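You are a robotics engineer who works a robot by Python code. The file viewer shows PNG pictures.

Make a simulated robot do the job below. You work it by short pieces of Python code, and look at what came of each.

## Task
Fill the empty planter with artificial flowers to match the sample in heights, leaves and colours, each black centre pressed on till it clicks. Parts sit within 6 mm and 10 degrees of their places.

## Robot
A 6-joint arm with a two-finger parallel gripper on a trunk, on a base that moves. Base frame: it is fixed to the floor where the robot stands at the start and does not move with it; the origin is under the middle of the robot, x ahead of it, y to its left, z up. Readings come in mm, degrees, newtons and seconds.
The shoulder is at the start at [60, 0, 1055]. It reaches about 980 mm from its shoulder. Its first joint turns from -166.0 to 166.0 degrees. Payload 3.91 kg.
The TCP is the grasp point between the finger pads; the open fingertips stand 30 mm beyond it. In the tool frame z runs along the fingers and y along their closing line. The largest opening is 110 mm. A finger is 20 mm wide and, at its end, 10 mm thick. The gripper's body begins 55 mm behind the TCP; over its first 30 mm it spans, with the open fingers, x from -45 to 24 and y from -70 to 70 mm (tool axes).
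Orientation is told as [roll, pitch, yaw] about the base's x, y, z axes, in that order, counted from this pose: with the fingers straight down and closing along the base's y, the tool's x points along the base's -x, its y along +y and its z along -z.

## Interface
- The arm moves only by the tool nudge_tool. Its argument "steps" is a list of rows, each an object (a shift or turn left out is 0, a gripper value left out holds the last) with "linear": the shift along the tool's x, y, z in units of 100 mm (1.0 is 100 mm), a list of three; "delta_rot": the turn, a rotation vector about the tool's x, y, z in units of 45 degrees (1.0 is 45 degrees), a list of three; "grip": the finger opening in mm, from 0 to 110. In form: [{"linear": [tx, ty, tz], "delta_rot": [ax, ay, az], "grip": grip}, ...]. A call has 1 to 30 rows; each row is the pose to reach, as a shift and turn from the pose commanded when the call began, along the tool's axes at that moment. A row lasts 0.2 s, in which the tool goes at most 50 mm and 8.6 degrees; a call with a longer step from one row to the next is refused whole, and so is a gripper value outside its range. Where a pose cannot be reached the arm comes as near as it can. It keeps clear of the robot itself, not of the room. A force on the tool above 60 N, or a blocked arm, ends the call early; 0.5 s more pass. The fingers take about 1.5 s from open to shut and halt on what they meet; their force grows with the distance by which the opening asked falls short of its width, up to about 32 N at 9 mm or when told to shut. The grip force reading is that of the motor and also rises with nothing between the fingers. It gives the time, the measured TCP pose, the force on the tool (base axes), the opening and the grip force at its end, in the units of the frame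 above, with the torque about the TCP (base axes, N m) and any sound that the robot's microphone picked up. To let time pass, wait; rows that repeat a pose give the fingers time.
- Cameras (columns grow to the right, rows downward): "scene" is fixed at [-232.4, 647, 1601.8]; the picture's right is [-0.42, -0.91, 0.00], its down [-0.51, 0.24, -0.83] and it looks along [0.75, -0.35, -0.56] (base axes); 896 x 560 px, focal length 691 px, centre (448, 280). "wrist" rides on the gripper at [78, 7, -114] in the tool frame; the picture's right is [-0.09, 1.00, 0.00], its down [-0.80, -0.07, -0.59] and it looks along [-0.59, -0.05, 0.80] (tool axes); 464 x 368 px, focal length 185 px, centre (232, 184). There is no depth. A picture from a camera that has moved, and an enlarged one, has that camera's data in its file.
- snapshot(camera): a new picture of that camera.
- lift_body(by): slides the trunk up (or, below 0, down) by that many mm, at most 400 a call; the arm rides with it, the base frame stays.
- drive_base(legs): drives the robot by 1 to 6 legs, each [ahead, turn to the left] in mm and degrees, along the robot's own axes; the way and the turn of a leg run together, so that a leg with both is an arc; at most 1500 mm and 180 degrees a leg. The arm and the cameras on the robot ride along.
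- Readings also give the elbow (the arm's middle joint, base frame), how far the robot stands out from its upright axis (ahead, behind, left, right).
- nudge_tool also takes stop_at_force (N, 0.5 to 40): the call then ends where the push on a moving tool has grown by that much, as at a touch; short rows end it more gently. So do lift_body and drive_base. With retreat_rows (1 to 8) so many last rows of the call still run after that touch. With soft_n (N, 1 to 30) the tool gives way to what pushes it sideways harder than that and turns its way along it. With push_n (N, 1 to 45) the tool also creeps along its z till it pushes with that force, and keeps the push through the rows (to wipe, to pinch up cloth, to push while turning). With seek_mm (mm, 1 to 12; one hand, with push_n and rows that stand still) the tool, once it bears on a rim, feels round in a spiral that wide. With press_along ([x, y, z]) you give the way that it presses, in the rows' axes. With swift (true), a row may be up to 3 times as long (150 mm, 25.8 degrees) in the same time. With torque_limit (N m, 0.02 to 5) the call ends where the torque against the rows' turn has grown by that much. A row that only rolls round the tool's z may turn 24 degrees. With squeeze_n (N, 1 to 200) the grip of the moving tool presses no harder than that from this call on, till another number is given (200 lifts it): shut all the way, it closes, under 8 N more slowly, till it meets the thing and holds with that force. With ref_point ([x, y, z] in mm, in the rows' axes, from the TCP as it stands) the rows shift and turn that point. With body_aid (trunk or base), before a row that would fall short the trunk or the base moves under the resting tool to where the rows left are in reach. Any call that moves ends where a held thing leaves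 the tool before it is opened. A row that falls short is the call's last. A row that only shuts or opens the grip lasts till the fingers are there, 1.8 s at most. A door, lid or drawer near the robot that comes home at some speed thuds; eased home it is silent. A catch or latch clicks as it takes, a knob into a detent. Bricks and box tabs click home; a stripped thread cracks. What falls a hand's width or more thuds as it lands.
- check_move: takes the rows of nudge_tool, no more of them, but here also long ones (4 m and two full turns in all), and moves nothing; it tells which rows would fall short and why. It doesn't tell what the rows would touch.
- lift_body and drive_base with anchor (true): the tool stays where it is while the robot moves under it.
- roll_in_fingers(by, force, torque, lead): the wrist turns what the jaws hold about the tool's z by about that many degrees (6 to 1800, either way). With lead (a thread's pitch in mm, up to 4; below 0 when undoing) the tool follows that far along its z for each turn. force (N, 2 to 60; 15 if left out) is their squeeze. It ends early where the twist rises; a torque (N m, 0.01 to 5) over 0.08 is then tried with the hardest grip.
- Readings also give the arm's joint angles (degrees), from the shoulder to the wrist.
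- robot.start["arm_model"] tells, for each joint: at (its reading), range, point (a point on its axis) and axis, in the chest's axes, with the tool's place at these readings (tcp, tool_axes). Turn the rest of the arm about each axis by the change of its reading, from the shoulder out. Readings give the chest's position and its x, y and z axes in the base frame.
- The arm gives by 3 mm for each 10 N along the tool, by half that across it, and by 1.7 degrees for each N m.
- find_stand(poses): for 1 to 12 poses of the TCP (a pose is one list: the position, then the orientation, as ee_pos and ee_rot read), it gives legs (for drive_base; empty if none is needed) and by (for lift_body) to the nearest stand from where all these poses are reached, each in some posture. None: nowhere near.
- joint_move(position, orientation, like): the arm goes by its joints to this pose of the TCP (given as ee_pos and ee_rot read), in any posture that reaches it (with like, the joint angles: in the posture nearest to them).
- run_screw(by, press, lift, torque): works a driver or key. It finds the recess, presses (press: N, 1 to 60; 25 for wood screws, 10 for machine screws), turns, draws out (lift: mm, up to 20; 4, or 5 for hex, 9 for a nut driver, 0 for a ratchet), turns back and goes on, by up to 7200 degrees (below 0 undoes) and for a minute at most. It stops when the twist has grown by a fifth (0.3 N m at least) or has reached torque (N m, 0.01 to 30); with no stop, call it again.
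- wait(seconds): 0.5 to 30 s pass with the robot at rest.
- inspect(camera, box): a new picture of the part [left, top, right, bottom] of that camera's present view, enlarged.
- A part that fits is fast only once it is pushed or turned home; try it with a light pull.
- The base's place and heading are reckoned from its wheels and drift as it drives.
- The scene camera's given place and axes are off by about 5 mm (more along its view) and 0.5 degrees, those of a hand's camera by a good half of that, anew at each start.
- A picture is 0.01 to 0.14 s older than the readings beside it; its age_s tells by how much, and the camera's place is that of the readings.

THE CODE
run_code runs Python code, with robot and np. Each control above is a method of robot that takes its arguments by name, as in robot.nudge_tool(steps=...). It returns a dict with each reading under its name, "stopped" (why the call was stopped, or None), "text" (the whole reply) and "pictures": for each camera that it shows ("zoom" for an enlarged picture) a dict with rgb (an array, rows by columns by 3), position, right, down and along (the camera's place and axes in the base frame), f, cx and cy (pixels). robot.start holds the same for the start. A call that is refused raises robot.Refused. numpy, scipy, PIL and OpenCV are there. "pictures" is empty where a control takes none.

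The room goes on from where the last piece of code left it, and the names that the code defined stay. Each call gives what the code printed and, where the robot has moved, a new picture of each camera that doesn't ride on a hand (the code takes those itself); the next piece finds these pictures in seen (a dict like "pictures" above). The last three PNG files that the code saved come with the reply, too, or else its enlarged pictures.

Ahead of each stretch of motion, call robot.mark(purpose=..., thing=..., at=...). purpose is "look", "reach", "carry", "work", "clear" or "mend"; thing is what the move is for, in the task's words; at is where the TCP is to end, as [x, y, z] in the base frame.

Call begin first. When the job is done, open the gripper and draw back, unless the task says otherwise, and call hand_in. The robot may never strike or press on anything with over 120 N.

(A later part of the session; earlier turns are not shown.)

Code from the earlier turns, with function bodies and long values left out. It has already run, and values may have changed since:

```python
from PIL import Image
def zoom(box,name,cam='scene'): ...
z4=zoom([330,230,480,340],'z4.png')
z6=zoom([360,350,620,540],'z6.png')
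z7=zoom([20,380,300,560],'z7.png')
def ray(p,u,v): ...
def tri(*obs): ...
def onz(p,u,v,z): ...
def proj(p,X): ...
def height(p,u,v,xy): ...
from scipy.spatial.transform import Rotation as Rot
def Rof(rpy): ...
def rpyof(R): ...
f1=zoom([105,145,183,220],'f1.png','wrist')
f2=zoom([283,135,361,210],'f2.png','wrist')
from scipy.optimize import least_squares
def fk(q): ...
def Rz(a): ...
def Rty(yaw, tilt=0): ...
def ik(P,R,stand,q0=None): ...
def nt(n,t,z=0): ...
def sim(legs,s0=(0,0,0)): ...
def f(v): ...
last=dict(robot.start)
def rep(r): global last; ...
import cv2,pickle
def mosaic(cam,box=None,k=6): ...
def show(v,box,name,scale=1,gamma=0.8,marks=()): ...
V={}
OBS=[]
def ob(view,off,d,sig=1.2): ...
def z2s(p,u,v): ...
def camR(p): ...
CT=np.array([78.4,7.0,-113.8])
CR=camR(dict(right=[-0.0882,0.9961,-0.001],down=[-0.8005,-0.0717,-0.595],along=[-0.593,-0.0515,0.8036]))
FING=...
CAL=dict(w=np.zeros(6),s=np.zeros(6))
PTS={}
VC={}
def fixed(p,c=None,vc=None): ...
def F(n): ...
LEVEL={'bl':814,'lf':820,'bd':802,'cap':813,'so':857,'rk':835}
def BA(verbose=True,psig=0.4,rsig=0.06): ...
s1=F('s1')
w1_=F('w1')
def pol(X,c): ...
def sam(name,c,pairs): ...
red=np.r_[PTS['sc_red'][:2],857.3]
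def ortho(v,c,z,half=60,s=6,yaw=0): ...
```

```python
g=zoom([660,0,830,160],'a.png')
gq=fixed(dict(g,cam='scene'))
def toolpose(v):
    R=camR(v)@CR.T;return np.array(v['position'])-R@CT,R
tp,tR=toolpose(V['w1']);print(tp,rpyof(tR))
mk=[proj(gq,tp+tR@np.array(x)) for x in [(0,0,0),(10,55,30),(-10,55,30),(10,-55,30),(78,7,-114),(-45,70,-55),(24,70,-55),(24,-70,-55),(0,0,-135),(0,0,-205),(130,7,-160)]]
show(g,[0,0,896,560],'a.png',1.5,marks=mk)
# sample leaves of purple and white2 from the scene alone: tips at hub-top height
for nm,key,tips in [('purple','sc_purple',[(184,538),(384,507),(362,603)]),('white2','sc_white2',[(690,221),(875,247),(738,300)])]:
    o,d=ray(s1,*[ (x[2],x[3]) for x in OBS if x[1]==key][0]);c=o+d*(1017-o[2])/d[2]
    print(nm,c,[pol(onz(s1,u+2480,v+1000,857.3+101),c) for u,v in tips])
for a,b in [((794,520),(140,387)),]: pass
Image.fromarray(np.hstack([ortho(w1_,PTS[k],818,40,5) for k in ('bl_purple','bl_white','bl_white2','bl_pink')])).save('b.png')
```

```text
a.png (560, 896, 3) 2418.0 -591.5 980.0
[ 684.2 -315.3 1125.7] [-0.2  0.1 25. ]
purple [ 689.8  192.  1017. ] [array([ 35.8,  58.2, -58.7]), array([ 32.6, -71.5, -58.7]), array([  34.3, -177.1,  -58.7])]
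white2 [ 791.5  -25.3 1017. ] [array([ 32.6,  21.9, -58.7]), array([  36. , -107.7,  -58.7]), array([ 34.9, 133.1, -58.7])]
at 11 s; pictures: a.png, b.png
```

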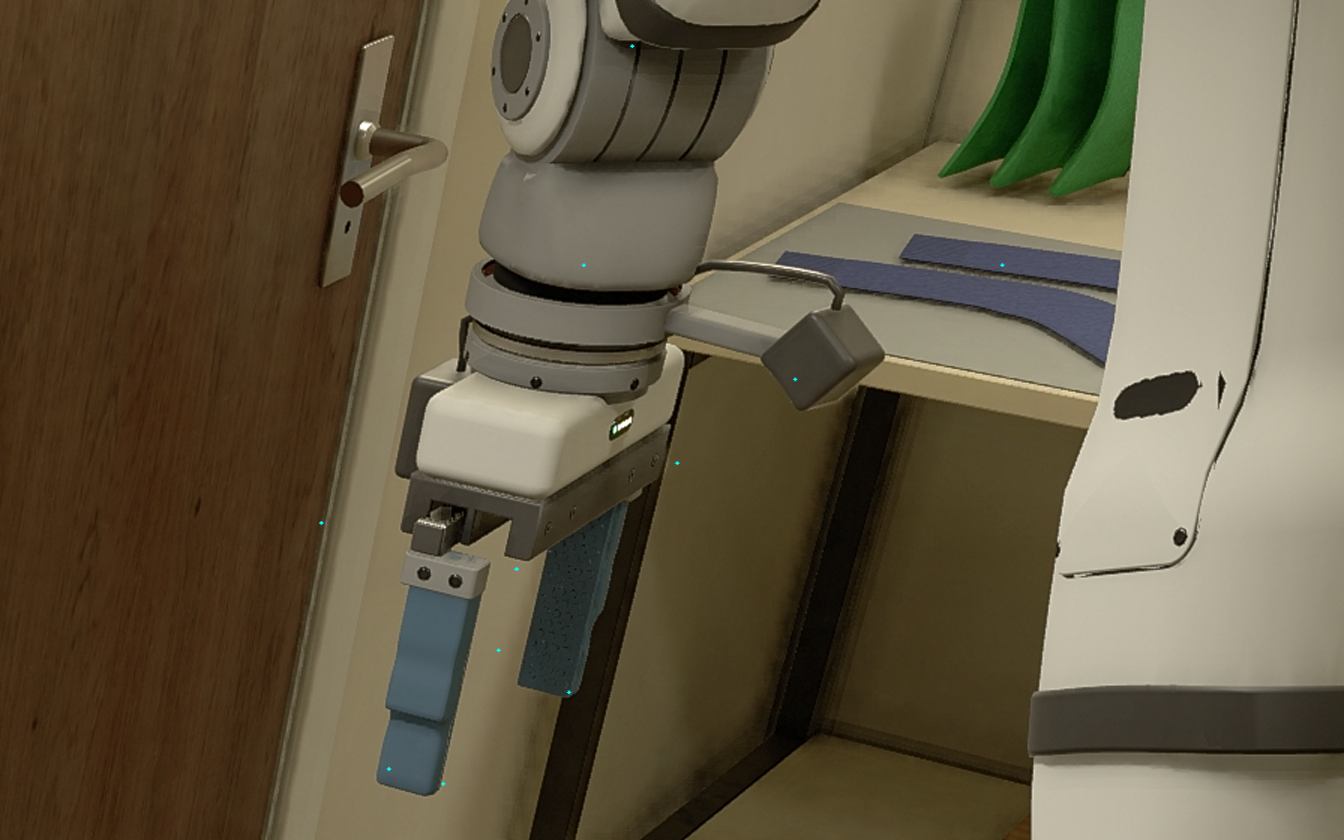

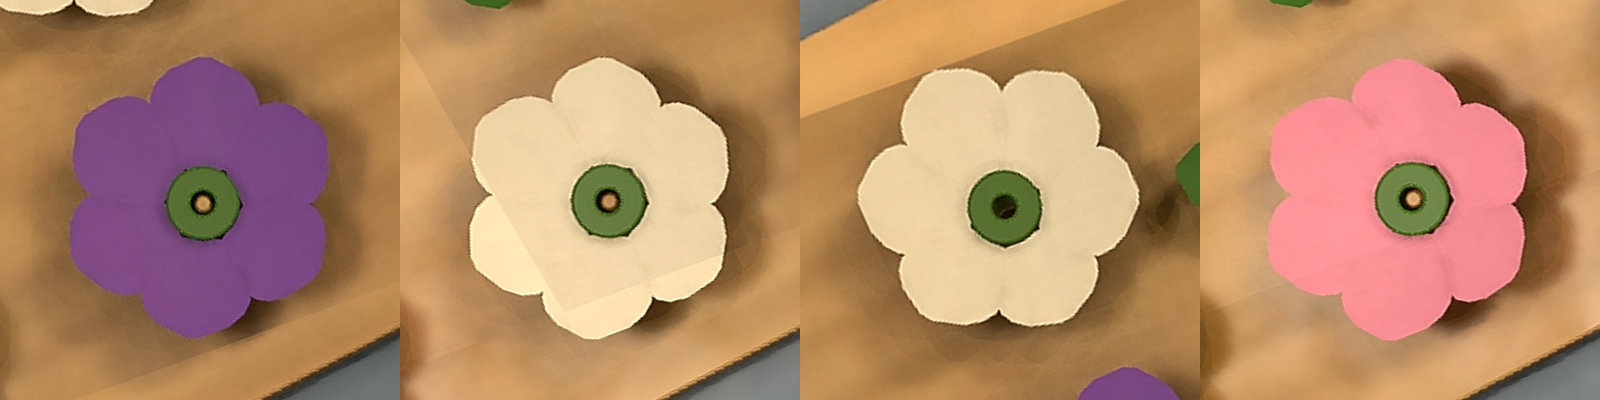

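```python
from scipy.spatial.transform import Slerp
def boxpts(x0,x1,y0,y1,z0,z1,s=8):
    g=[np.linspace(a,b,max(2,int(np.ceil((b-a)/s))+1)) for a,b in((x0,x1),(y0,y1),(z0,z1))]
    P=np.stack(np.meshgrid(*g,indexing='ij'),-1).reshape(-1,3)
    return P[(P[:,0]==x0)|(P[:,0]==x1)|(P[:,1]==y0)|(P[:,1]==y1)|(P[:,2]==z0)|(P[:,2]==z1)]
BODY=np.vstack([boxpts(-45,24,-70,70,-85,-55),boxpts(-47,26,-70,70,-115,-85),boxpts(-42,42,-42,42,-160,-115,12),boxpts(-52,52,-52,52,-250,-160,14),boxpts(68,108,-18,32,-146,-102),boxpts(40,70,-10,24,-135,-115)])
def handpts(o):
    L=[]
    for s in(1,-1):
        for z0,z1,th in((8,30,10),(-55,8,17)):
            P=boxpts(-10,10,o/2,o/2+th,z0,z1,5);P[:,1]*=s;L.append(P)
    return np.vstack(L)
OB={}
def cyl(n,c,r,z0,z1): OB[n]=('c',np.array(c[:2],float),r,z0,z1)
def obox(n,c,yaw,hx,hy,z0,z1): OB[n]=('b',np.array(c[:2],float),Rz(yaw)[:2,:2],hx,hy,z0,z1)
def dist(o,P):
    if o[0]=='c': dr=np.linalg.norm(P[:,:2]-o[1],axis=1)-o[2];z0,z1=o[3:]
    else:
        q=np.abs((P[:,:2]-o[1])@o[2])-[o[3],o[4]];dr=np.linalg.norm(np.maximum(q,0),axis=1)+np.minimum(q.max(1),0);z0,z1=o[5:]
    dz=np.maximum(z0-P[:,2],P[:,2]-z1)
    return np.hypot(np.maximum(dr,0),np.maximum(dz,0))+np.minimum(np.maximum(dr,dz),0)
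def flower(n,c,top,stage=4):
    for k in [k for k in OB if k.startswith(n+':')]: del OB[k]
    cyl(n+':stem',c,6,857,top-24);cyl(n+':tip',c,3,857,top-7 if stage<4 else top)
    if stage>=2: cyl(n+':leaf',c,37,top-73,top-56)
    if stage>=3: cyl(n+':blossom',c,29,top-27,top-9)
    if stage>=4: cyl(n+':cap',c,7,top-20,top)
for n,c,top in [('s_purple',(689.5,192),1017),('s_white1',(678.6,120.8),972),('s_red',(741,83),1062),('s_pink',(729.6,12),972),('s_white2',(791.5,-25.3),1017)]: flower(n,c,top)
obox('sample',(721,74),25,46,151,790,863);obox('planter',(947,2),2.3,46,151,790,863);obox('rack',(1009,-255.5),29,126,20,790,835)
RK={5:PTS['rk_5'],4:PTS['rk_4'],3:PTS['rk_3']};RK[2]=2*RK[3]-RK[4];RK[1]=3*RK[3]-2*RK[4]
for k,top in((5,940),(4,940),(3,985),(2,985),(1,1030)): cyl('S%d'%k,RK[k],6,835,top)
obox('table',nt(710,-80),24,305,645,700,794);obox('wall',nt(1120,0),24,100,2000,0,2500)
def stand(): 
    return (last['chest position'][0],last['chest position'][1],last['robot x, y, heading'][2],last['chest position'][2])
def measured():
    b=robot.snapshot(camera='wrist')['pictures']['wrist'];return toolpose(b)
def plan(P0,R0_,wps,v=210,acc=450,w=38,blend=40,vend=None):
    # wps: list of (P,R or None[,blend]); returns row poses
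    Ps=[np.array(P0,float)];Rs=[R0_];bl=[0]
    for wp in wps: Ps.append(np.array(wp[0],float));Rs.append(Rs[-1] if wp[1] is None else wp[1]);bl.append(wp[2] if len(wp)>2 else blend)
    K=v/w*57.3;Rr=Rs[len(Rs)//2]
    X=np.array([np.r_[p,K*Rot.from_matrix(r@Rr.T).as_rotvec()] for p,r in zip(Ps,Rs)])
    pts=[X[0]]
    for i in range(1,len(X)-1):
        a,b=X[i-1]-X[i],X[i+1]-X[i];la,lb=np.linalg.norm(a),np.linalg.norm(b)
        A=X[i]+a/max(la,1e-6)*min(bl[i],la*(.9 if i==1 else .5));B=X[i]+b/max(lb,1e-6)*min(bl[i],lb*(.9 if i==len(X)-2 else .5))
        for s in np.linspace(0,1,14): pts.append((1-s)**2*A+2*s*(1-s)*X[i]+s*s*B)
    pts.append(X[-1]);pts=np.array(pts);d=np.diff(pts,axis=0)
    ds=np.maximum(np.linalg.norm(d[:,:3],axis=1),np.linalg.norm(d[:,3:],axis=1));s=np.r_[0,np.cumsum(ds+1e-9)]
    n=max(int(s[-1]/1.5),40);sg=np.linspace(0,s[-1],n);Y=np.array([np.interp(sg,s,pts[:,k]) for k in range(6)]).T;h=sg[1]
    tg=np.gradient(Y[:,:3],h,axis=0);kap=np.linalg.norm(np.gradient(tg,h,axis=0),axis=1);kap=np.convolve(kap,np.ones(7)/7,'same')
    vm=np.minimum(v,np.sqrt(acc*1.3/np.maximum(kap,1e-6)));vm[0]=vm[-1]=0
    for i in range(1,n): vm[i]=min(vm[i],np.sqrt(vm[i-1]**2+2*acc*h))
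    for i in range(n-2,-1,-1): vm[i]=min(vm[i],np.sqrt(vm[i+1]**2+2*acc*0.6*h))
    t=np.r_[0,np.cumsum(2*h/np.maximum(vm[1:]+vm[:-1],1e-6))];m=max(1,int(np.ceil(t[-1]/0.2)))
    Z=np.array([np.interp(np.linspace(0,t[-1],m+1)[1:],t,Y[:,k]) for k in range(6)]).T
    return [(z[:3],Rot.from_rotvec(z[3:]/K).as_matrix()@Rr) for z in Z]
HELD=[None]
def clearance(P0,R0_,poses,grips,ignore=(),arm=True):
    best={};prev=(P0,R0_);q=np.array(last['joint angles']);worst=0;qs=[]
    for (P,R),o in zip(poses,grips):
        hp=np.vstack([BODY,handpts(o)]+([HELD[0]] if HELD[0] is not None else []))
        for s in(.34,.67,1):
            Pm=prev[0]+(P-prev[0])*s;Rm=Rot.from_rotvec(s*Rot.from_matrix(R@prev[1].T).as_rotvec()).as_matrix()@prev[1];Wp=Pm+hp@Rm.T
            for n,o_ in OB.items():
                if n not in ignore and n.split(':')[0] not in ignore: best[n]=min(best.get(n,1e9),dist(o_,Wp).min())
        if arm:
            q,e,pts=ik(P,R,stand(),q);worst=max(worst,e);qs.append(q)
            L=np.linspace(pts[4],pts[5],15)
            for n,o_ in OB.items(): best['arm>'+n]=min(best.get('arm>'+n,1e9),dist(o_,L).min()-58)
        prev=(P,R)
    print('rows',len(poses),'clear',[(k,round(float(v))) for k,v in sorted(best.items(),key=lambda x:x[1])[:5]],'ik err',round(worst,1),('elbow %.0f..%.0f j6 %.0f..%.0f'%(min(x[3] for x in qs),max(x[3] for x in qs),min(x[6] for x in qs),max(x[6] for x in qs)) if arm else ''))
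    return min(best.values()),worst
GRIP=[110.]
def go(wps,grip=None,gfrom=0,dry=False,ignore=(),minclear=6,check=True,hold=0,v=210,acc=450,blend=40,**kw):
    P0,Rm=measured();poses=plan(P0,Rm,wps,v=v,acc=acc,blend=blend);poses+=[poses[-1]]*hold
    g=[GRIP[0] if (grip is None or i<gfrom) else grip for i in range(len(poses))]
    if check:
        o=last['opening'];og=[]
        for x in g:
            if HELD[0] is None: o+=np.clip(x-o,-11,11)
            og.append(o)
        c,e=clearance(P0,Rm,poses,og,ignore)
        if not dry and (c<minclear or e>1): raise Exception('not clear')
    rows=[dict(linear=(Rm.T@(P-P0)/100).tolist(),delta_rot=(np.degrees(Rot.from_matrix(Rm.T@R).as_rotvec())/45).tolist(),grip=float(x)) for (P,R),x in zip(poses,g)]
    if dry:
        print(robot.check_move(steps=rows[:30])['text']);return
    r=rep(robot.nudge_tool(steps=rows,**kw));GRIP[0]=g[-1]
    P,R=measured()
    with np.printoptions(precision=2): print(' cam-based',P,'err',P-poses[-1][0],'rot err',np.degrees(Rot.from_matrix(R@poses[-1][1].T).as_rotvec()),'reading-cam',np.array(r['ee_pos'])-P)
    extra=[l for l in r['text'].split('\n') if l.split(':')[0] not in ('clock','ee_pos','ee_rot','force','torque','opening','grip_force','joint angles','elbow','trunk travel left (down, up)','robot x, y, heading','stands out','chest position','chest axes')]
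    if extra: print(' ',extra)
    return r
pre=np.r_[RK[5][:2],940+30+30]
go([(pre+[-25,-5,60],Rty(29)),(pre,Rty(29))],grip=30,dry=True)
```

```text
rows 10 clear [('S5', 31), ('S4', 48), ('S3', 85), ('S2', 121), ('rack', 135)] ik err 0.0 elbow 73..117 j6 -45..-42
every row is in reach
at 11 s; pictures: scene
```

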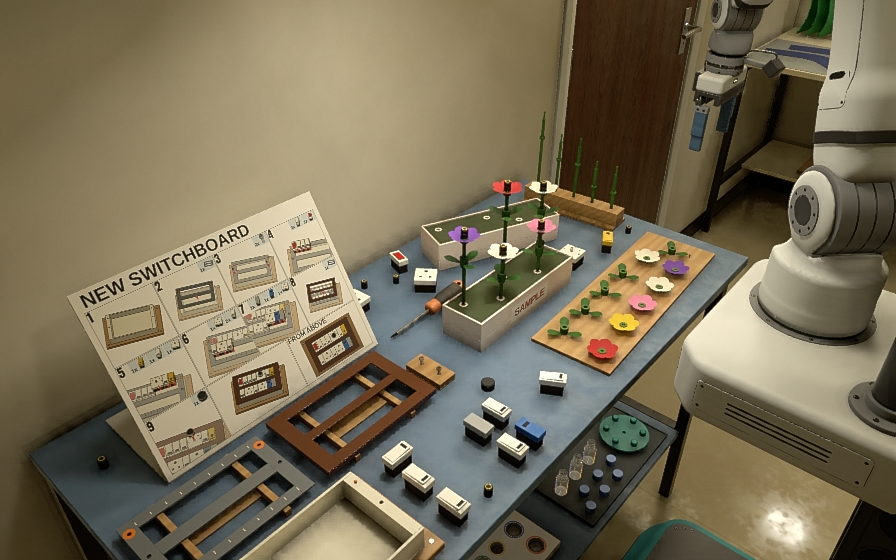

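```python
robot.mark(purpose='reach',thing='short stem in the rack',at=[922,-304,916])
r=go([(pre+[-25,-5,50],Rty(29)),(pre,Rty(29))],grip=30)
V['w2']=mosaic('wrist',[160,20,464,215])
show(V['w2'],[960,120,1900,1300],'a.png');show(V['w2'],[1800,120,2784,1300],'b.png')
```

```text
rows 10 clear [('S5', 31), ('S4', 48), ('S3', 85), ('S2', 121), ('rack', 135)] ik err 0.0 elbow 73..117 j6 -45..-42
t 13.3 pos [920.8, -303.1, 1001.0] rot [-0.2, 0.1, 28.7] F [0.4, -0.3, 0.5] M [0.01, 0.01, 0.01] open 30.0 gf 0.1 | stopped: None
 cam-based [ 921.88 -302.99 1000.75] err [0.04 0.86 0.75] rot err [-0.13 -0.02 -0.33] reading-cam [-1.08 -0.11  0.25]
  ["joints allow a turn about the tool's z of: [210.0, -130.0]"]
at 13 s; pictures: scene, a.png, b.png
```

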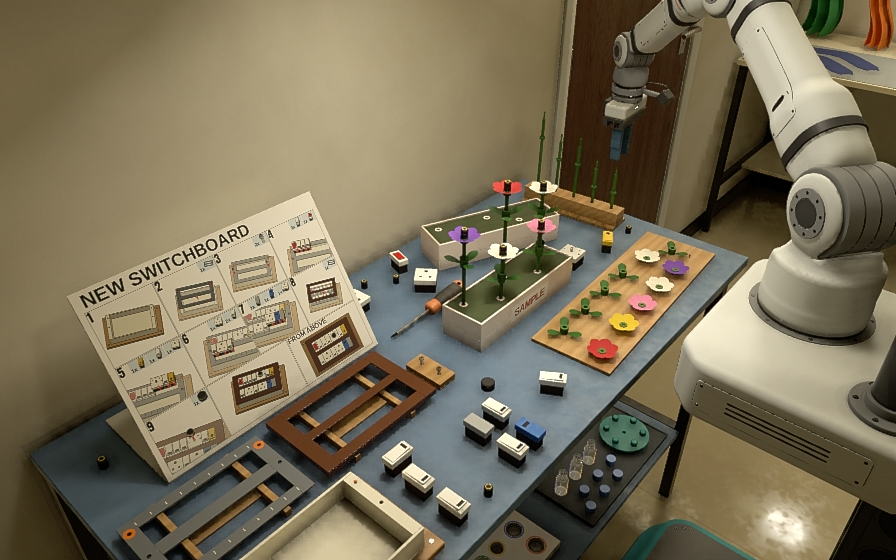

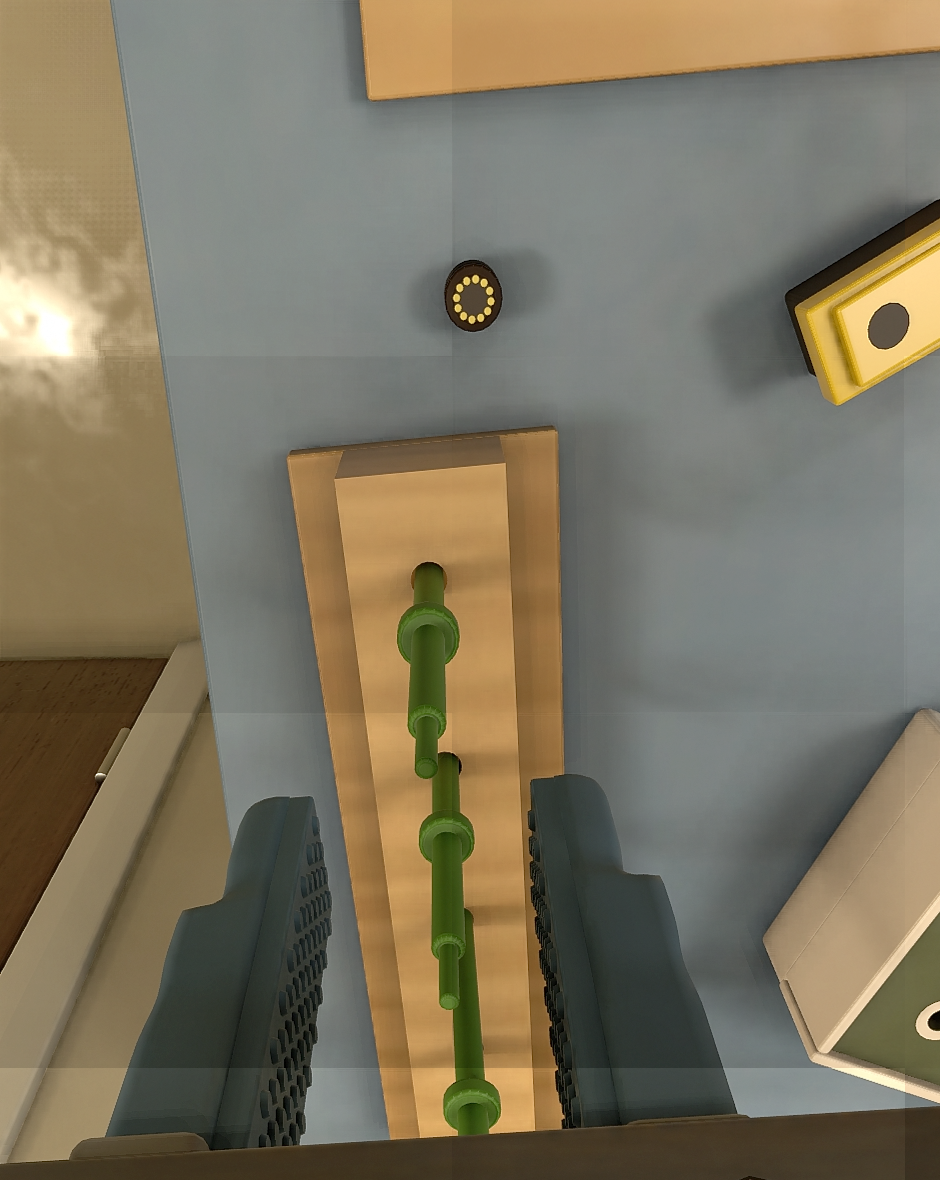

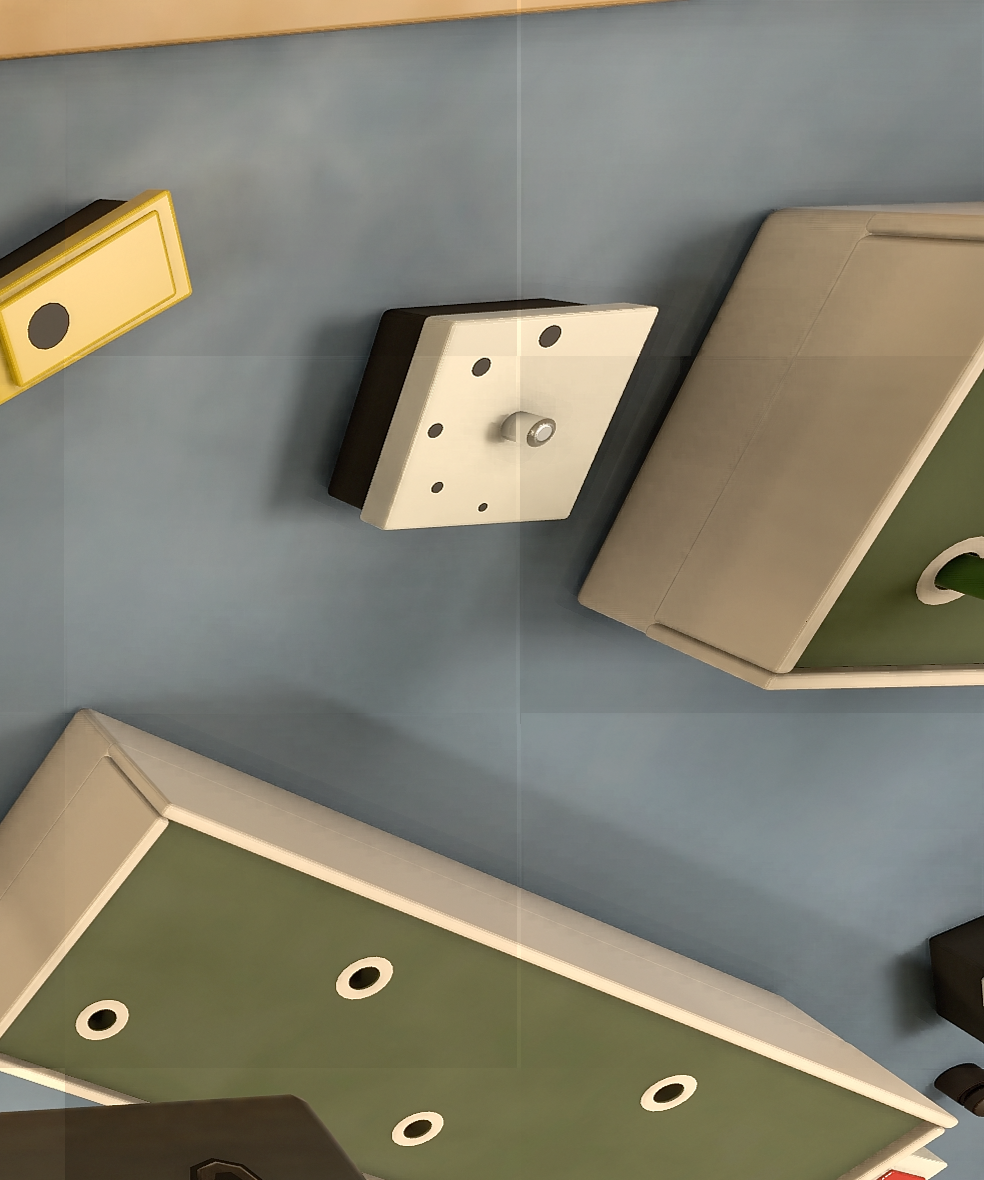

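```python
ob('w2',(960,120),dict(bd_fr=(368,99),cap_A=(474,299.5),ydot=(888.5,326),rk_nr=(335,478),rk_nl=(505,463),rk_5=(429,579.5),rk_4=(447,766),tip_5=(426,768),tip_4=(449,1001)))
ob('w2',(1800,120),dict(dm1=(549.5,336),dm2=(481,367),dm3=(435,430),dm4=(437,487),dm5=(483,507),so_H5=(102,1020),so_H4=(364.5,977.5),so_H3=(417.5,1128),so_H2=(668.5,1092.5)))
ob('w1',(880,250),dict(dm1=(839,742),dm2=(808,756),dm3=(795,782),dm4=(807,804),dm5=(835,811)))
ob('s1',(3150,1300),dict(dm1=(323,224),dm2=(329,205),dm3=(304,187),dm4=(266,182),dm5=(235,192)))
FING+=[((9.2,-15,30),V['w2'],960+314,120+797),((9.2,15,30),V['w2'],960+531,120+779)]
BA()
```

```text
w [ 0.45 -1.81 -1.41 -0.03  0.01 -0.04] sd [0.4  0.36 0.66 0.11 0.12 0.12]
s [ 7.76 -0.54 -1.37  0.14 -0.56 -0.35]
{'bl': (813.0, 1.4), 'lf': (818.0, 1.4), 'bd': (803.2, 1.4), 'cap': (812.8, 1.5), 'so': (858.4, 1.3), 'rk': (835.9, 1.4)}
w1 [ 0.12  0.09  0.25  0.03 -0.02 -0.01]
w2 [-0.12 -0.09 -0.26 -0.03  0.01  0.01]
rms 0.36 [('s1', 'bd_fr', [-2.6, 0.2])] [-0.6  1.  -0.5 -1.8  0.3 -0.9  1.2  1. ]
bd_fl [610.5  90.5 803.3] [1.2 1.6 1.4]
bd_fr [ 842.7 -352.9  803.3] [0.7 0.6 1.4]
bd_nl [469.5  16.6 803.1] [1.3 1.6 1.4]
bd_nr [ 701.6 -426.7  803.3] [0.8 0.7 1.4]
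bl_pink [ 602.1 -151.4  813. ] [0.8 1.  1.4]
bl_purple [ 676.2 -293.2  813. ] [0.7 0.7 1.4]
bl_red [517.7   0.4 813.1] [1.2 1.5 1.4]
bl_white [ 639.2 -222.2  813. ] [0.7 0.8 1.4]
bl_white2 [ 738.2 -268.2  813.1] [0.7 0.7 1.4]
bl_yellow [565.1 -80.5 813. ] [1.  1.2 1.4]
cap_A [ 866.9 -316.1  812.7] [0.7 0.6 1.5]
cap_B [895.1 249.5 812.8] [2.2 2.  1.5]
cap_C [904.2 315.6 812.8] [1.8 2.1 1.5]
cap_D [334.  320.9 812.8] [2.  2.6 1.5]
cap_E [615.2 820.7 812.8] [3.  3.7 1.5]
dm1 [ 790.1 -127.4  829.4] [0.8 0.9 1.3]
dm2 [ 800.6 -136.4  829.4] [0.8 0.8 1.3]
dm3 [ 814.4 -135.2  829.4] [0.8 0.8 1.3]
dm4 [ 823.2 -124.6  829.3] [0.8 0.9 1.3]
dm5 [ 822.1 -110.8  829.3] [0.8 0.9 1.3]
lf_1 [599.   27.9 818.1] [1.1 1.4 1.4]
lf_2 [636.4 -43.3 817.9] [1.  1.2 1.4]
lf_3 [ 673.3 -114.4  818. ] [0.8 1.  1.4]
lf_4 [ 710.5 -185.6  817.9] [0.8 0.8 1.4]
lf_5 [ 742.5 -339.2  818. ] [0.7 0.6 1.4]
rk_3 [1010.5 -254.8  835.9] [1.5 1.1 1.4]
rk_4 [ 966.8 -278.6  835.9] [1.  0.7 1.4]
rk_5 [ 923.1 -303.   836. ] [0.9 0.6 1.4]
rk_nl [ 892.  -297.1  836. ] [0.8 0.6 1.4]
rk_nr [ 910.6 -332.2  835.9] [0.8 0.6 1.4]
sc_pink [730.1  12.1 972.9] [1.  1.2 1.1]
sc_red [ 740.9   83.3 1063.1] [1.1 1.4 0.9]
sc_white1 [679.  120.8 973. ] [1.2 1.6 1.1]
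so_H1 [962.7 123.6 858.4] [1.8 1.6 1.3]
so_H2 [925.3  61.9 858.4] [1.3 1.7 1.3]
so_H3 [967.6   3.3 858.4] [1.2 1.3 1.3]
so_H4 [930.  -58.4 858.4] [1.1 1.1 1.3]
so_H5 [ 972.7 -116.7  858.4] [1.1 1.1 1.3]
so_pink [730.   12.2 858.4] [1.  1.3 1.3]
so_purple [689.7 192.2 858.4] [1.5 1.8 1.3]
so_white1 [679.1 121.  858.4] [1.2 1.6 1.3]
tip_4 [ 967.1 -279.   941.4] [1.  0.6 1.2]
tip_5 [ 923.2 -303.   941.5] [0.8 0.5 1.2]
ydot [ 833.5 -231.9  832.4] [0.7 0.6 1.3]
at 13 s; pictures: none, as the robot has not moved
```

```python
def go(wps,grip=None,gfrom=0,dry=False,ignore=(),minclear=6,check=True,hold=0,v=210,acc=450,blend=40,endgrip=None,pregrip=None,**kw):
    P0,Rm=measured();poses=plan(P0,Rm,wps,v=v,acc=acc,blend=blend) if wps else [];poses+=poses[-1:]*hold
    g0=GRIP[0] if pregrip is None else pregrip
    g=[g0 if (grip is None or i<gfrom) else grip for i in range(len(poses))]
    if check and poses:
        o=last['opening'] if pregrip is None else pregrip;og=[]
        for x in g:
            if HELD[0] is None: o+=np.clip(x-o,-11,11)
            og.append(o)
        c,e=clearance(P0,Rm,poses,og,ignore)
        if not dry and (c<minclear or e>1): raise Exception('not clear')
    if pregrip is not None: poses=[(P0,Rm)]+poses;g=[pregrip]+g
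    if endgrip is not None: poses=poses+[poses[-1] if poses else (P0,Rm)];g=g+[endgrip]
    rows=[dict(linear=(Rm.T@(P-P0)/100).tolist(),delta_rot=(np.degrees(Rot.from_matrix(Rm.T@R).as_rotvec())/45).tolist(),grip=float(x)) for (P,R),x in zip(poses,g)]
    if dry: return
    r=rep(robot.nudge_tool(steps=rows,**kw));GRIP[0]=g[-1]
    P,R=measured()
    with np.printoptions(precision=2): print(' cam-based',P,'err',P-poses[-1][0],'rot err',np.degrees(Rot.from_matrix(R@poses[-1][1].T).as_rotvec()),'reading-cam',np.array(r['ee_pos'])-P)
    extra=[l for l in r['text'].split('\n') if l.split(':')[0] not in ('clock','ee_pos','ee_rot','force','torque','opening','grip_force','joint angles','elbow','trunk travel left (down, up)','robot x, y, heading','stands out','chest position','chest axes',"joints allow a turn about the tool's z of")]
    if extra: print(' ',extra)
    return r
r=go([([923.1,-303.0,918],Rty(29))],grip=20,ignore=('S5',),v=120,hold=1,endgrip=0)
V['w3']=mosaic('wrist',[160,80,310,200])
show(V['w3'],[960,480,1900,1300],'a.png')
```

```text
rows 7 clear [('S4', 33), ('S3', 48), ('rack', 53), ('table', 94), ('S2', 97)] ik err 0.0 elbow 72..73 j6 -41..-41
t 15.5 pos [922.2, -304.2, 918.3] rot [0.3, -0.3, 29.2] F [0.2, -0.2, 0.0] M [0.01, 0.01, 0.02] open 6.2 gf 32.4 | stopped: None
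 cam-based [ 923.48 -304.43  918.96] err [ 0.38 -1.43  0.96] rot err [ 0.22 -0.19  0.27] reading-cam [-1.28  0.23 -0.66]
  ['mean force: [-0.22, 0.21, -0.02]']
at 16 s; pictures: scene, a.png
```

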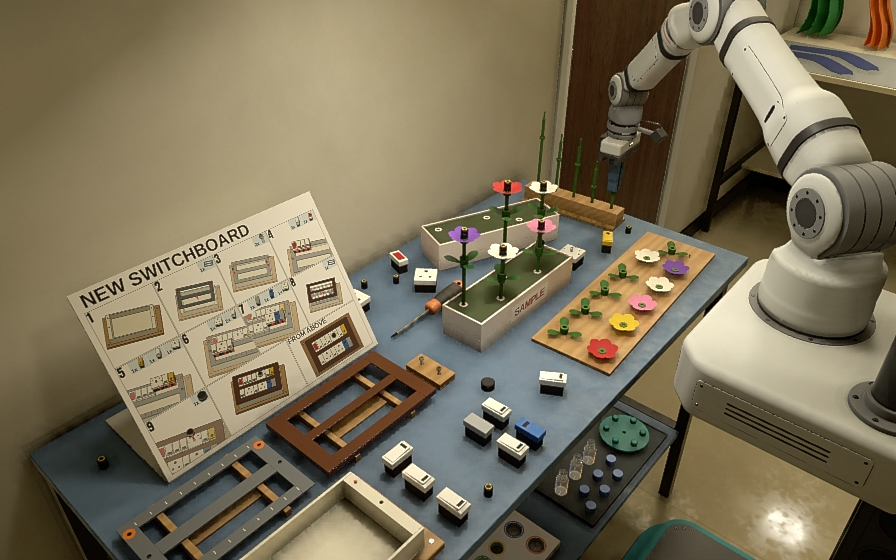

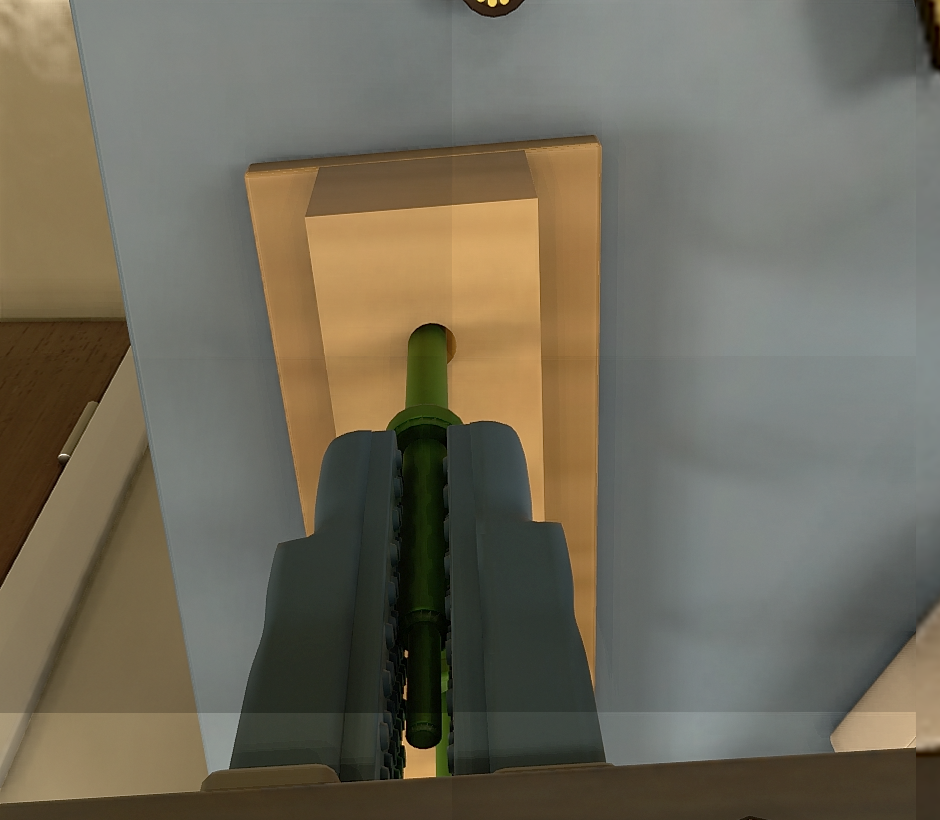

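```python
ob('w3',(960,480),dict(rk_nr=(305,217),rk_nl=(537,198)))
P,R=measured()
del OB['S5']
HELD[0]=np.array([[0,0,z] for z in np.linspace(-24,120,25)])
H4=PTS['so_H4']
robot.mark(purpose='carry',thing='short stem to the planter',at=[930,-58,945])
r=go([(P+[0,0,100],None,38),([H4[0],H4[1],1018],Rty(29),15),([H4[0],H4[1],995],None)],ignore=('rack',),v=170,acc=350,hold=1)
V['w4']=mosaic('wrist',[160,50,385,170])
show(V['w4'],[960,300,2300,1100],'a.png')
V['s4']=mosaic('scene',[440,130,580,230]);show(V['s4'],[2700,800,3400,1400],'b.png',1.5)
```

```text
rows 16 clear [('table', 7), ('planter', 12), ('S4', 33), ('S3', 48), ('s_white2:blossom', 70)] ik err 0.0 elbow 72..76 j6 -42..-20
t 18.9 pos [929.2, -58.3, 993.3] rot [0.2, -0.2, 29.2] F [-0.2, 0.3, -0.1] M [-0.01, 0.02, 0.03] open 6.2 gf 32.5 | stopped: None
 cam-based [929.28 -57.86 995.11] err [-0.7   0.52  0.11] rot err [0.14 0.05 0.15] reading-cam [-0.08 -0.44 -1.81]
at 19 s; pictures: scene, a.png, b.png
```

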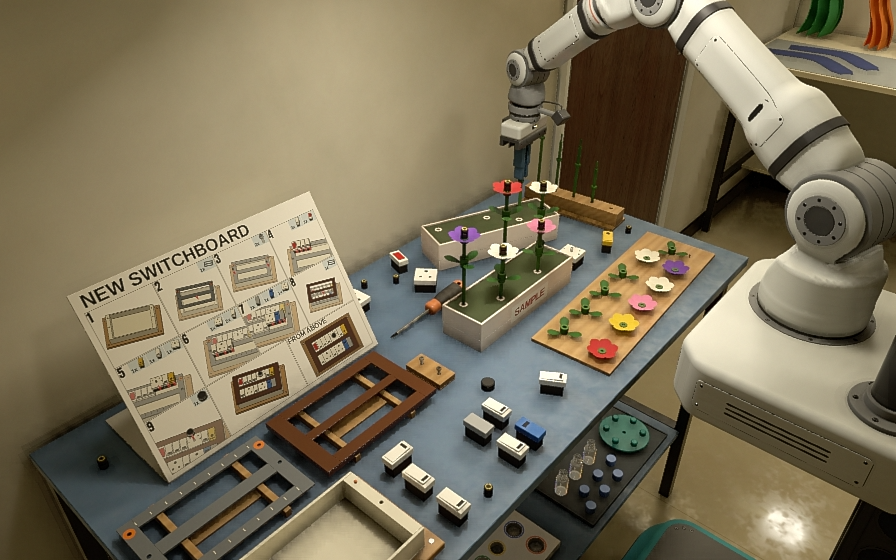

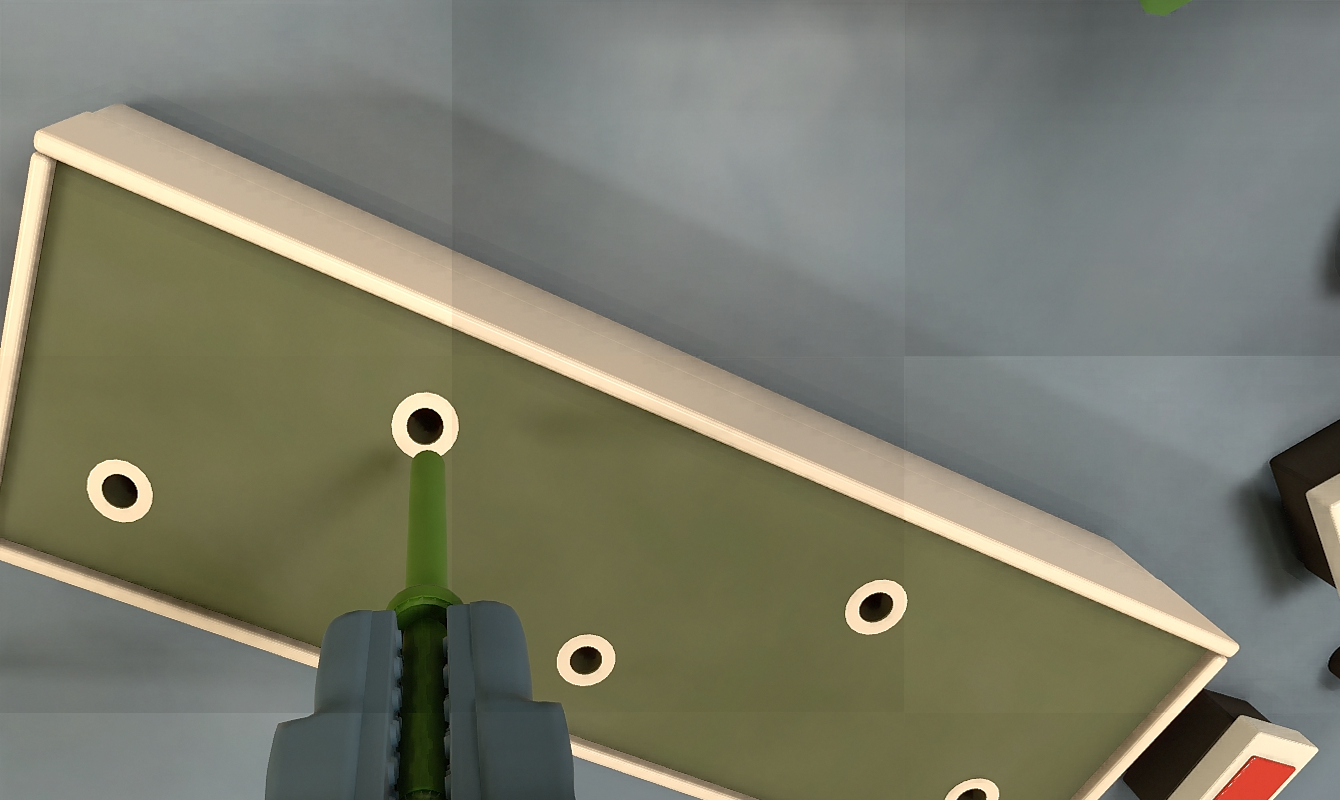

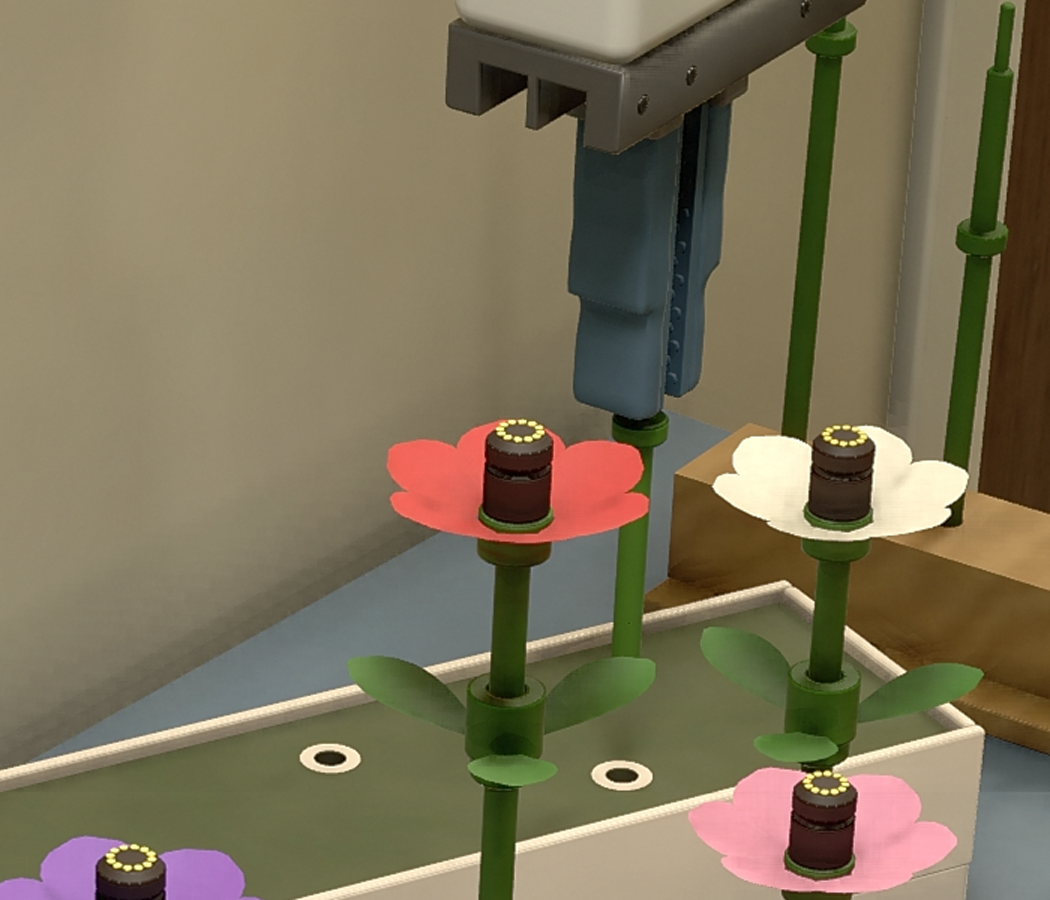

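```python
ob('w4',(960,300),dict(so_H4=(425,426),so_H5=(120,491),so_H3=(586,660),so_H2=(876,607)))
BA(False)
for k in range(1,6): print(k,PTS['so_H%d'%k])
def TP(n):
    # true tool pose of view n (after the fit)
    P,R=toolpose(V[n]);vc=VC.get(n,np.zeros(6));dR=Rot.from_rotvec(np.radians(vc[3:])).as_matrix()
    c=np.array(V[n]['position']);return c+vc[:3]+dR@(P-c),dR@R
def circ(c,r,R=np.eye(3),n=40):
    a=np.linspace(0,2*np.pi,n,endpoint=False);return np.array(c)+np.c_[r*np.cos(a),r*np.sin(a),0*a]@R.T
def overlay(v,curves,center,half=70,scale=5,gamma=0.7):
    c=proj(v,center);l,t=int(c[0]-half),int(c[1]-half)
    a=show(v,[l,t,l+2*half,t+2*half],None,scale,gamma)
    cols=[(0,255,255),(255,0,255),(255,255,0),(255,80,0)]
    for i,C in enumerate(curves):
        for X in C:
            u=(proj(v,X)-[max(l,0),max(t,0)])*scale-.5;cv2.circle(a,(int(u[0]*16),int(u[1]*16)),18,cols[i%4],-1,cv2.LINE_AA,4)
    return a
P,R=TP('w4');print(P)
foot=P+R@[0,0,112];print(foot)
a=overlay(F('w4'),[circ(PTS['so_H4'],4),circ(foot,3.5)],foot)
ln=[P+R@[0,0,z] for z in np.arange(30,140,4.)]
b=overlay(F2:=fixed(V['s4']),[circ(PTS['so_H4'],4),ln,circ(foot,3.5)],foot)
Image.fromarray(np.hstack([a,b])).save('a.png')
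```

```text
w [ 0.29 -1.84 -1.4  -0.05  0.08 -0.13] sd [0.35 0.35 0.66 0.1  0.09 0.1 ]
s [11.38 -0.58 -0.26  0.14 -0.66 -0.41]
{'bl': (813.5, 1.0), 'lf': (818.4, 1.0), 'bd': (803.7, 1.1), 'cap': (813.1, 1.1), 'so': (858.8, 1.0), 'rk': (836.3, 1.1)}
w1 [ 0.13 -0.12  0.28  0.   -0.02 -0.02]
w2 [-0.19 -0.21 -0.14 -0.03  0.02  0.04]
w3 [-0.3   0.45 -0.09  0.03  0.02  0.  ]
w4 [ 0.39 -0.03 -0.03 -0.01 -0.03 -0.01]
rms 0.38 [('s1', 'bd_fr', [-2.6, 0.2])] [-0.6  0.4 -0.7 -2.3  0.5 -0.4  1.1  1.5]
1 [961.5 123.1 858.8]
2 [924.2  61.7 858.8]
3 [966.7   3.1 858.8]
4 [929.1 -58.7 858.8]
5 [ 971.8 -117.1  858.8]
[929.7 -57.9 995.1]
[929.7 -57.7 883.1]
at 19 s; pictures: a.png
```

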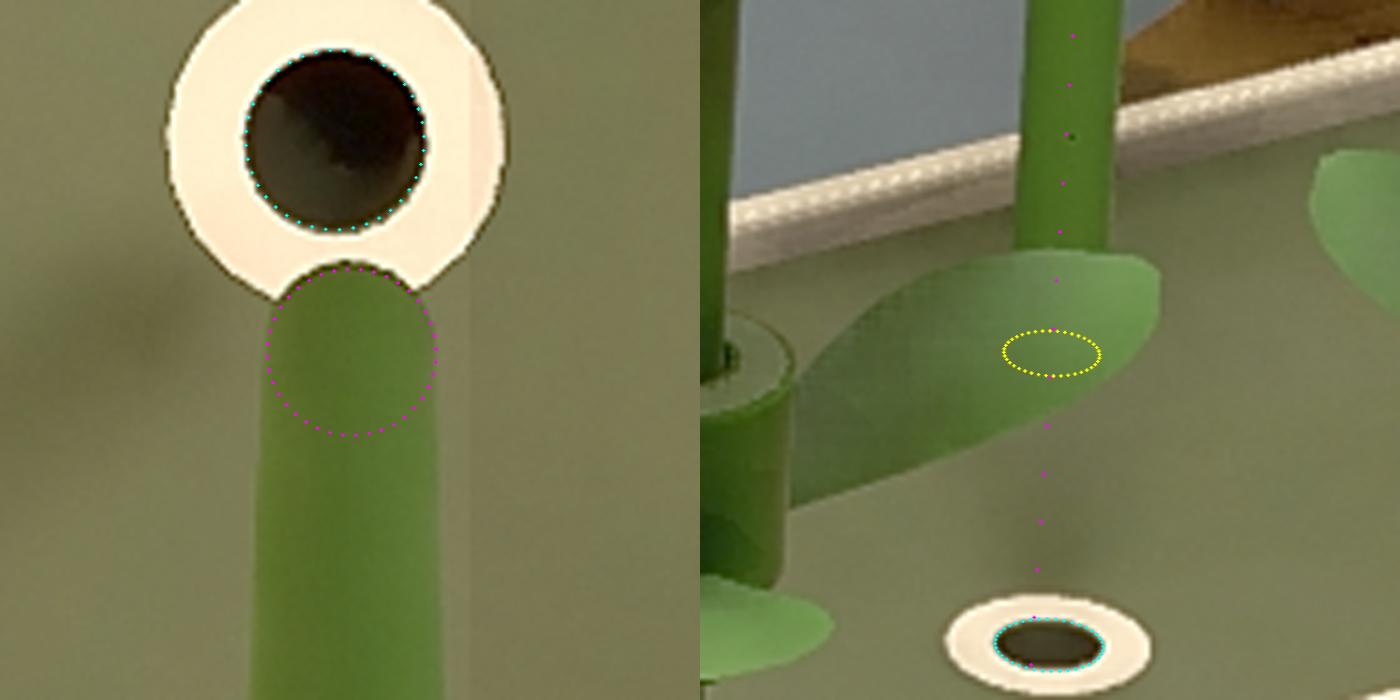

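```python
H4=PTS['so_H4'];HELD[0]=np.array([[0,0,z] for z in np.linspace(-24,113.5,25)])
r=go([([H4[0]-0.3,H4[1],975.5],Rty(29))],ignore=('planter',),v=60,hold=1)
def look(name,X,half=70,cam='wrist'):
    b=robot.snapshot(camera=cam)['pictures'][cam];b=dict(b,cam=cam);q=fixed(b)
    U=np.array([proj(q,x) for x in np.atleast_2d(X)]);h=half/6
    box=[max(0,U[:,0].min()-h),max(0,U[:,1].min()-h),U[:,0].max()+h,U[:,1].max()+h]
    tw,th=b['rgb'].shape[1]/6-2,b['rgb'].shape[0]/6-2
    if box[2]-box[0]<tw: m=(box[0]+box[2])/2;box[0]=max(0,m-tw/2+.01);box[2]=box[0]+tw-.02
    if box[3]-box[1]<th: m=(box[1]+box[3])/2;box[1]=max(0,m-th/2+.01);box[3]=box[1]+th-.02
    V[name]=mosaic(cam,box);VC.pop(name,None);return F(name)
def stemview(H,L=113.5,tool_foot=None):
    w=look('tw',H);s=look('ts',H,cam='scene');P,R=toolpose(V['tw']);foot=P+R@([0,0,L] if tool_foot is None else tool_foot)
    print('foot',foot,'foot-hole',foot-H)
    a=overlay(w,[circ(H,4),circ(foot,3.5)],H);b=overlay(s,[circ(H,4),circ(foot,3.5)],H+[0,0,8])
    Image.fromarray(np.hstack([a,b])).save('a.png');return foot
foot=stemview(H4)
```

```text
rows 4 clear [('s_white2:blossom', 59), ('table', 68), ('s_white2:cap', 78), ('s_white2:tip', 82), ('s_white2:leaf', 84)] ik err 0.0 elbow 73..74 j6 -20..-20
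t 19.9 pos [929.9, -57.7, 974.1] rot [-0.1, 0.2, 28.6] F [-0.4, 0.5, -0.3] M [0.0, 0.01, 0.0] open 6.2 gf 32.1 | stopped: None
 cam-based [929.17 -58.57 975.84] err [0.32 0.15 0.34] rot err [-0.25  0.1  -0.37] reading-cam [ 0.73  0.87 -1.74]
foot [929.  -59.1 862.3] foot-hole [-0.2 -0.4  3.5]
at 20 s; pictures: scene, a.png
```

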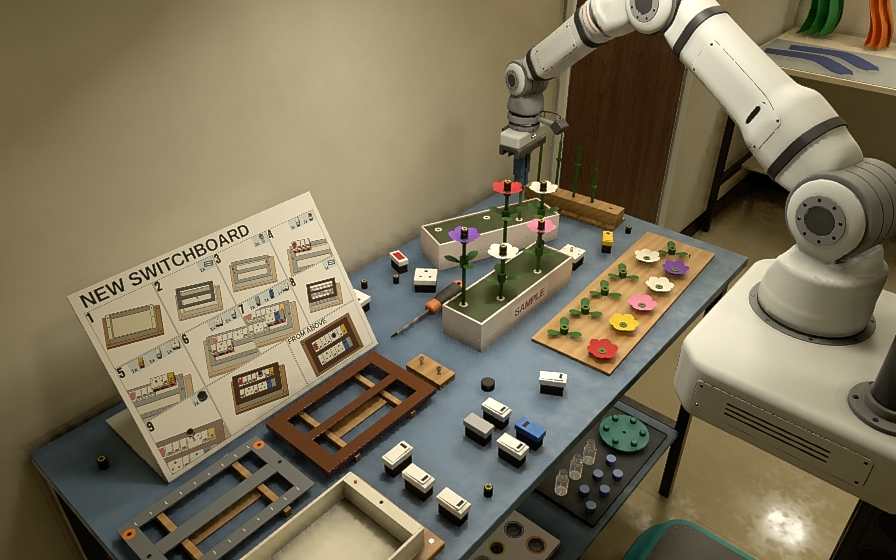

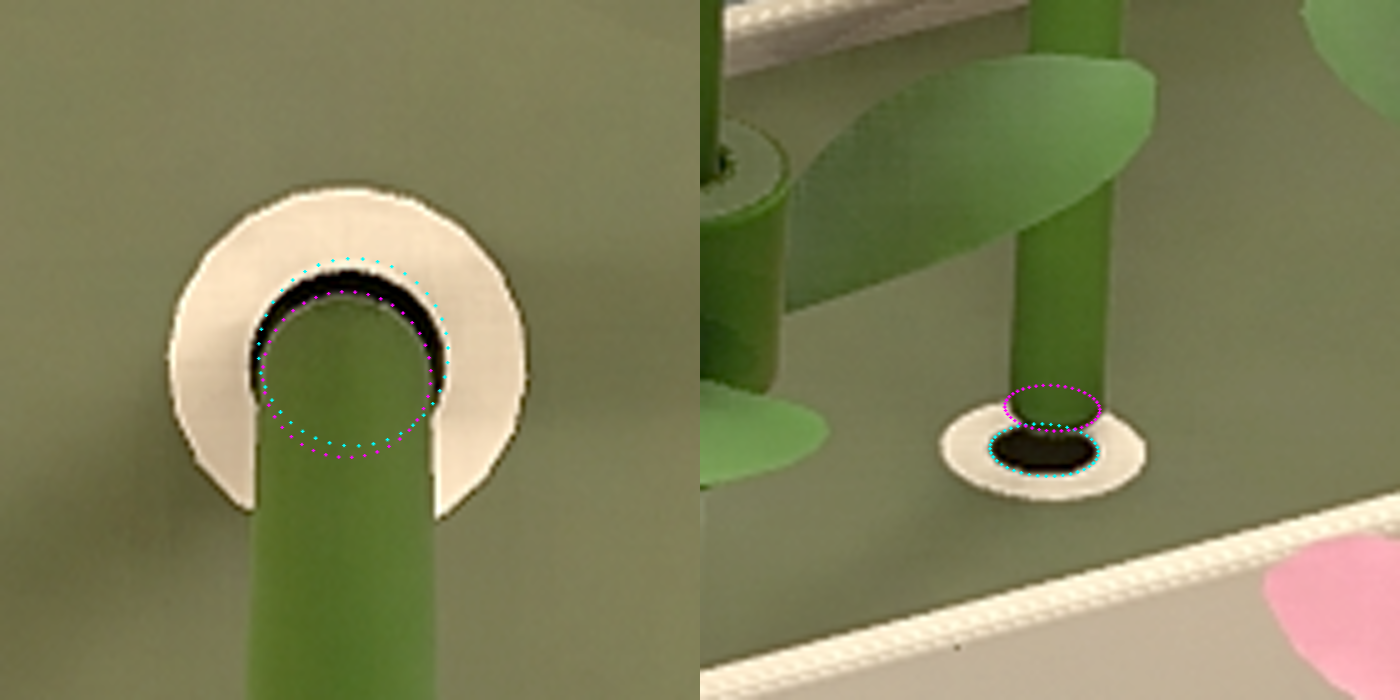

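```python
P,R=measured()
d=np.array([0.4,0.25,0])
r=go([(P+d+[0,0,-3],None,1),(P+d+[0,0,-37],None)],check=False,v=25,stop_at_force=6)
```

```text
t 21.8 pos [931.1, -58.9, 939.0] rot [-0.2, 0.2, 28.7] F [-0.9, -1.1, 4.5] M [-0.01, 0.11, -0.01] open 6.2 gf 32.2 | stopped: None
 cam-based [929.85 -57.85 940.46] err [0.28 0.48 1.62] rot err [-0.13  0.08 -0.08] reading-cam [ 1.25 -1.05 -1.46]
at 22 s; pictures: scene
```

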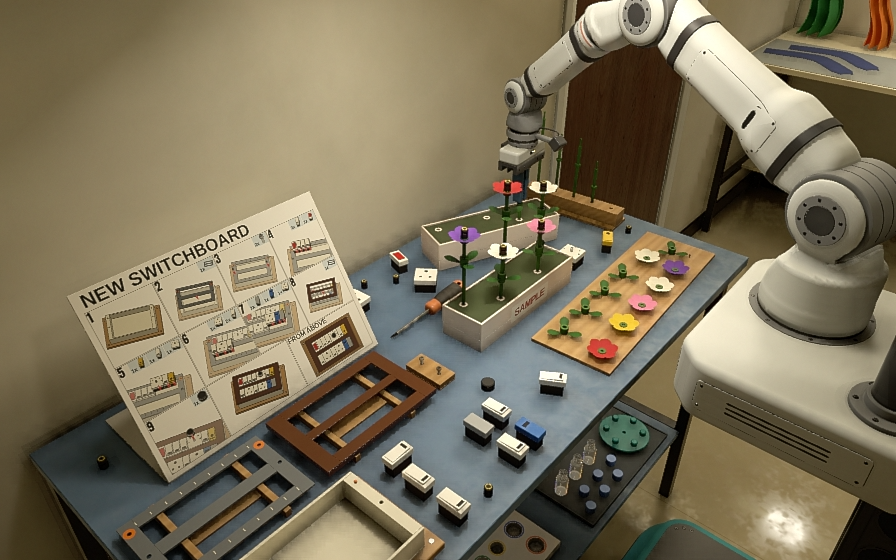

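```python
s=look('ts',[H4+[0,0,0],H4+[0,0,60],PTS['so_pink']+[0,0,40],PTS['so_white1']+[0,0,40]],cam='scene')
P,R=measured()
cs=lambda c:[circ(c+[0,0,42],6),circ(c+[0,0,37],6),circ(c+[0,0,57],8)]
Image.fromarray(np.hstack([overlay(s,cs(c),c+[0,0,42],half=60,scale=4) for c in (H4,PTS['so_pink'],PTS['so_white1'])])).save('a.png')
```

```text
at 22 s; pictures: a.png
```

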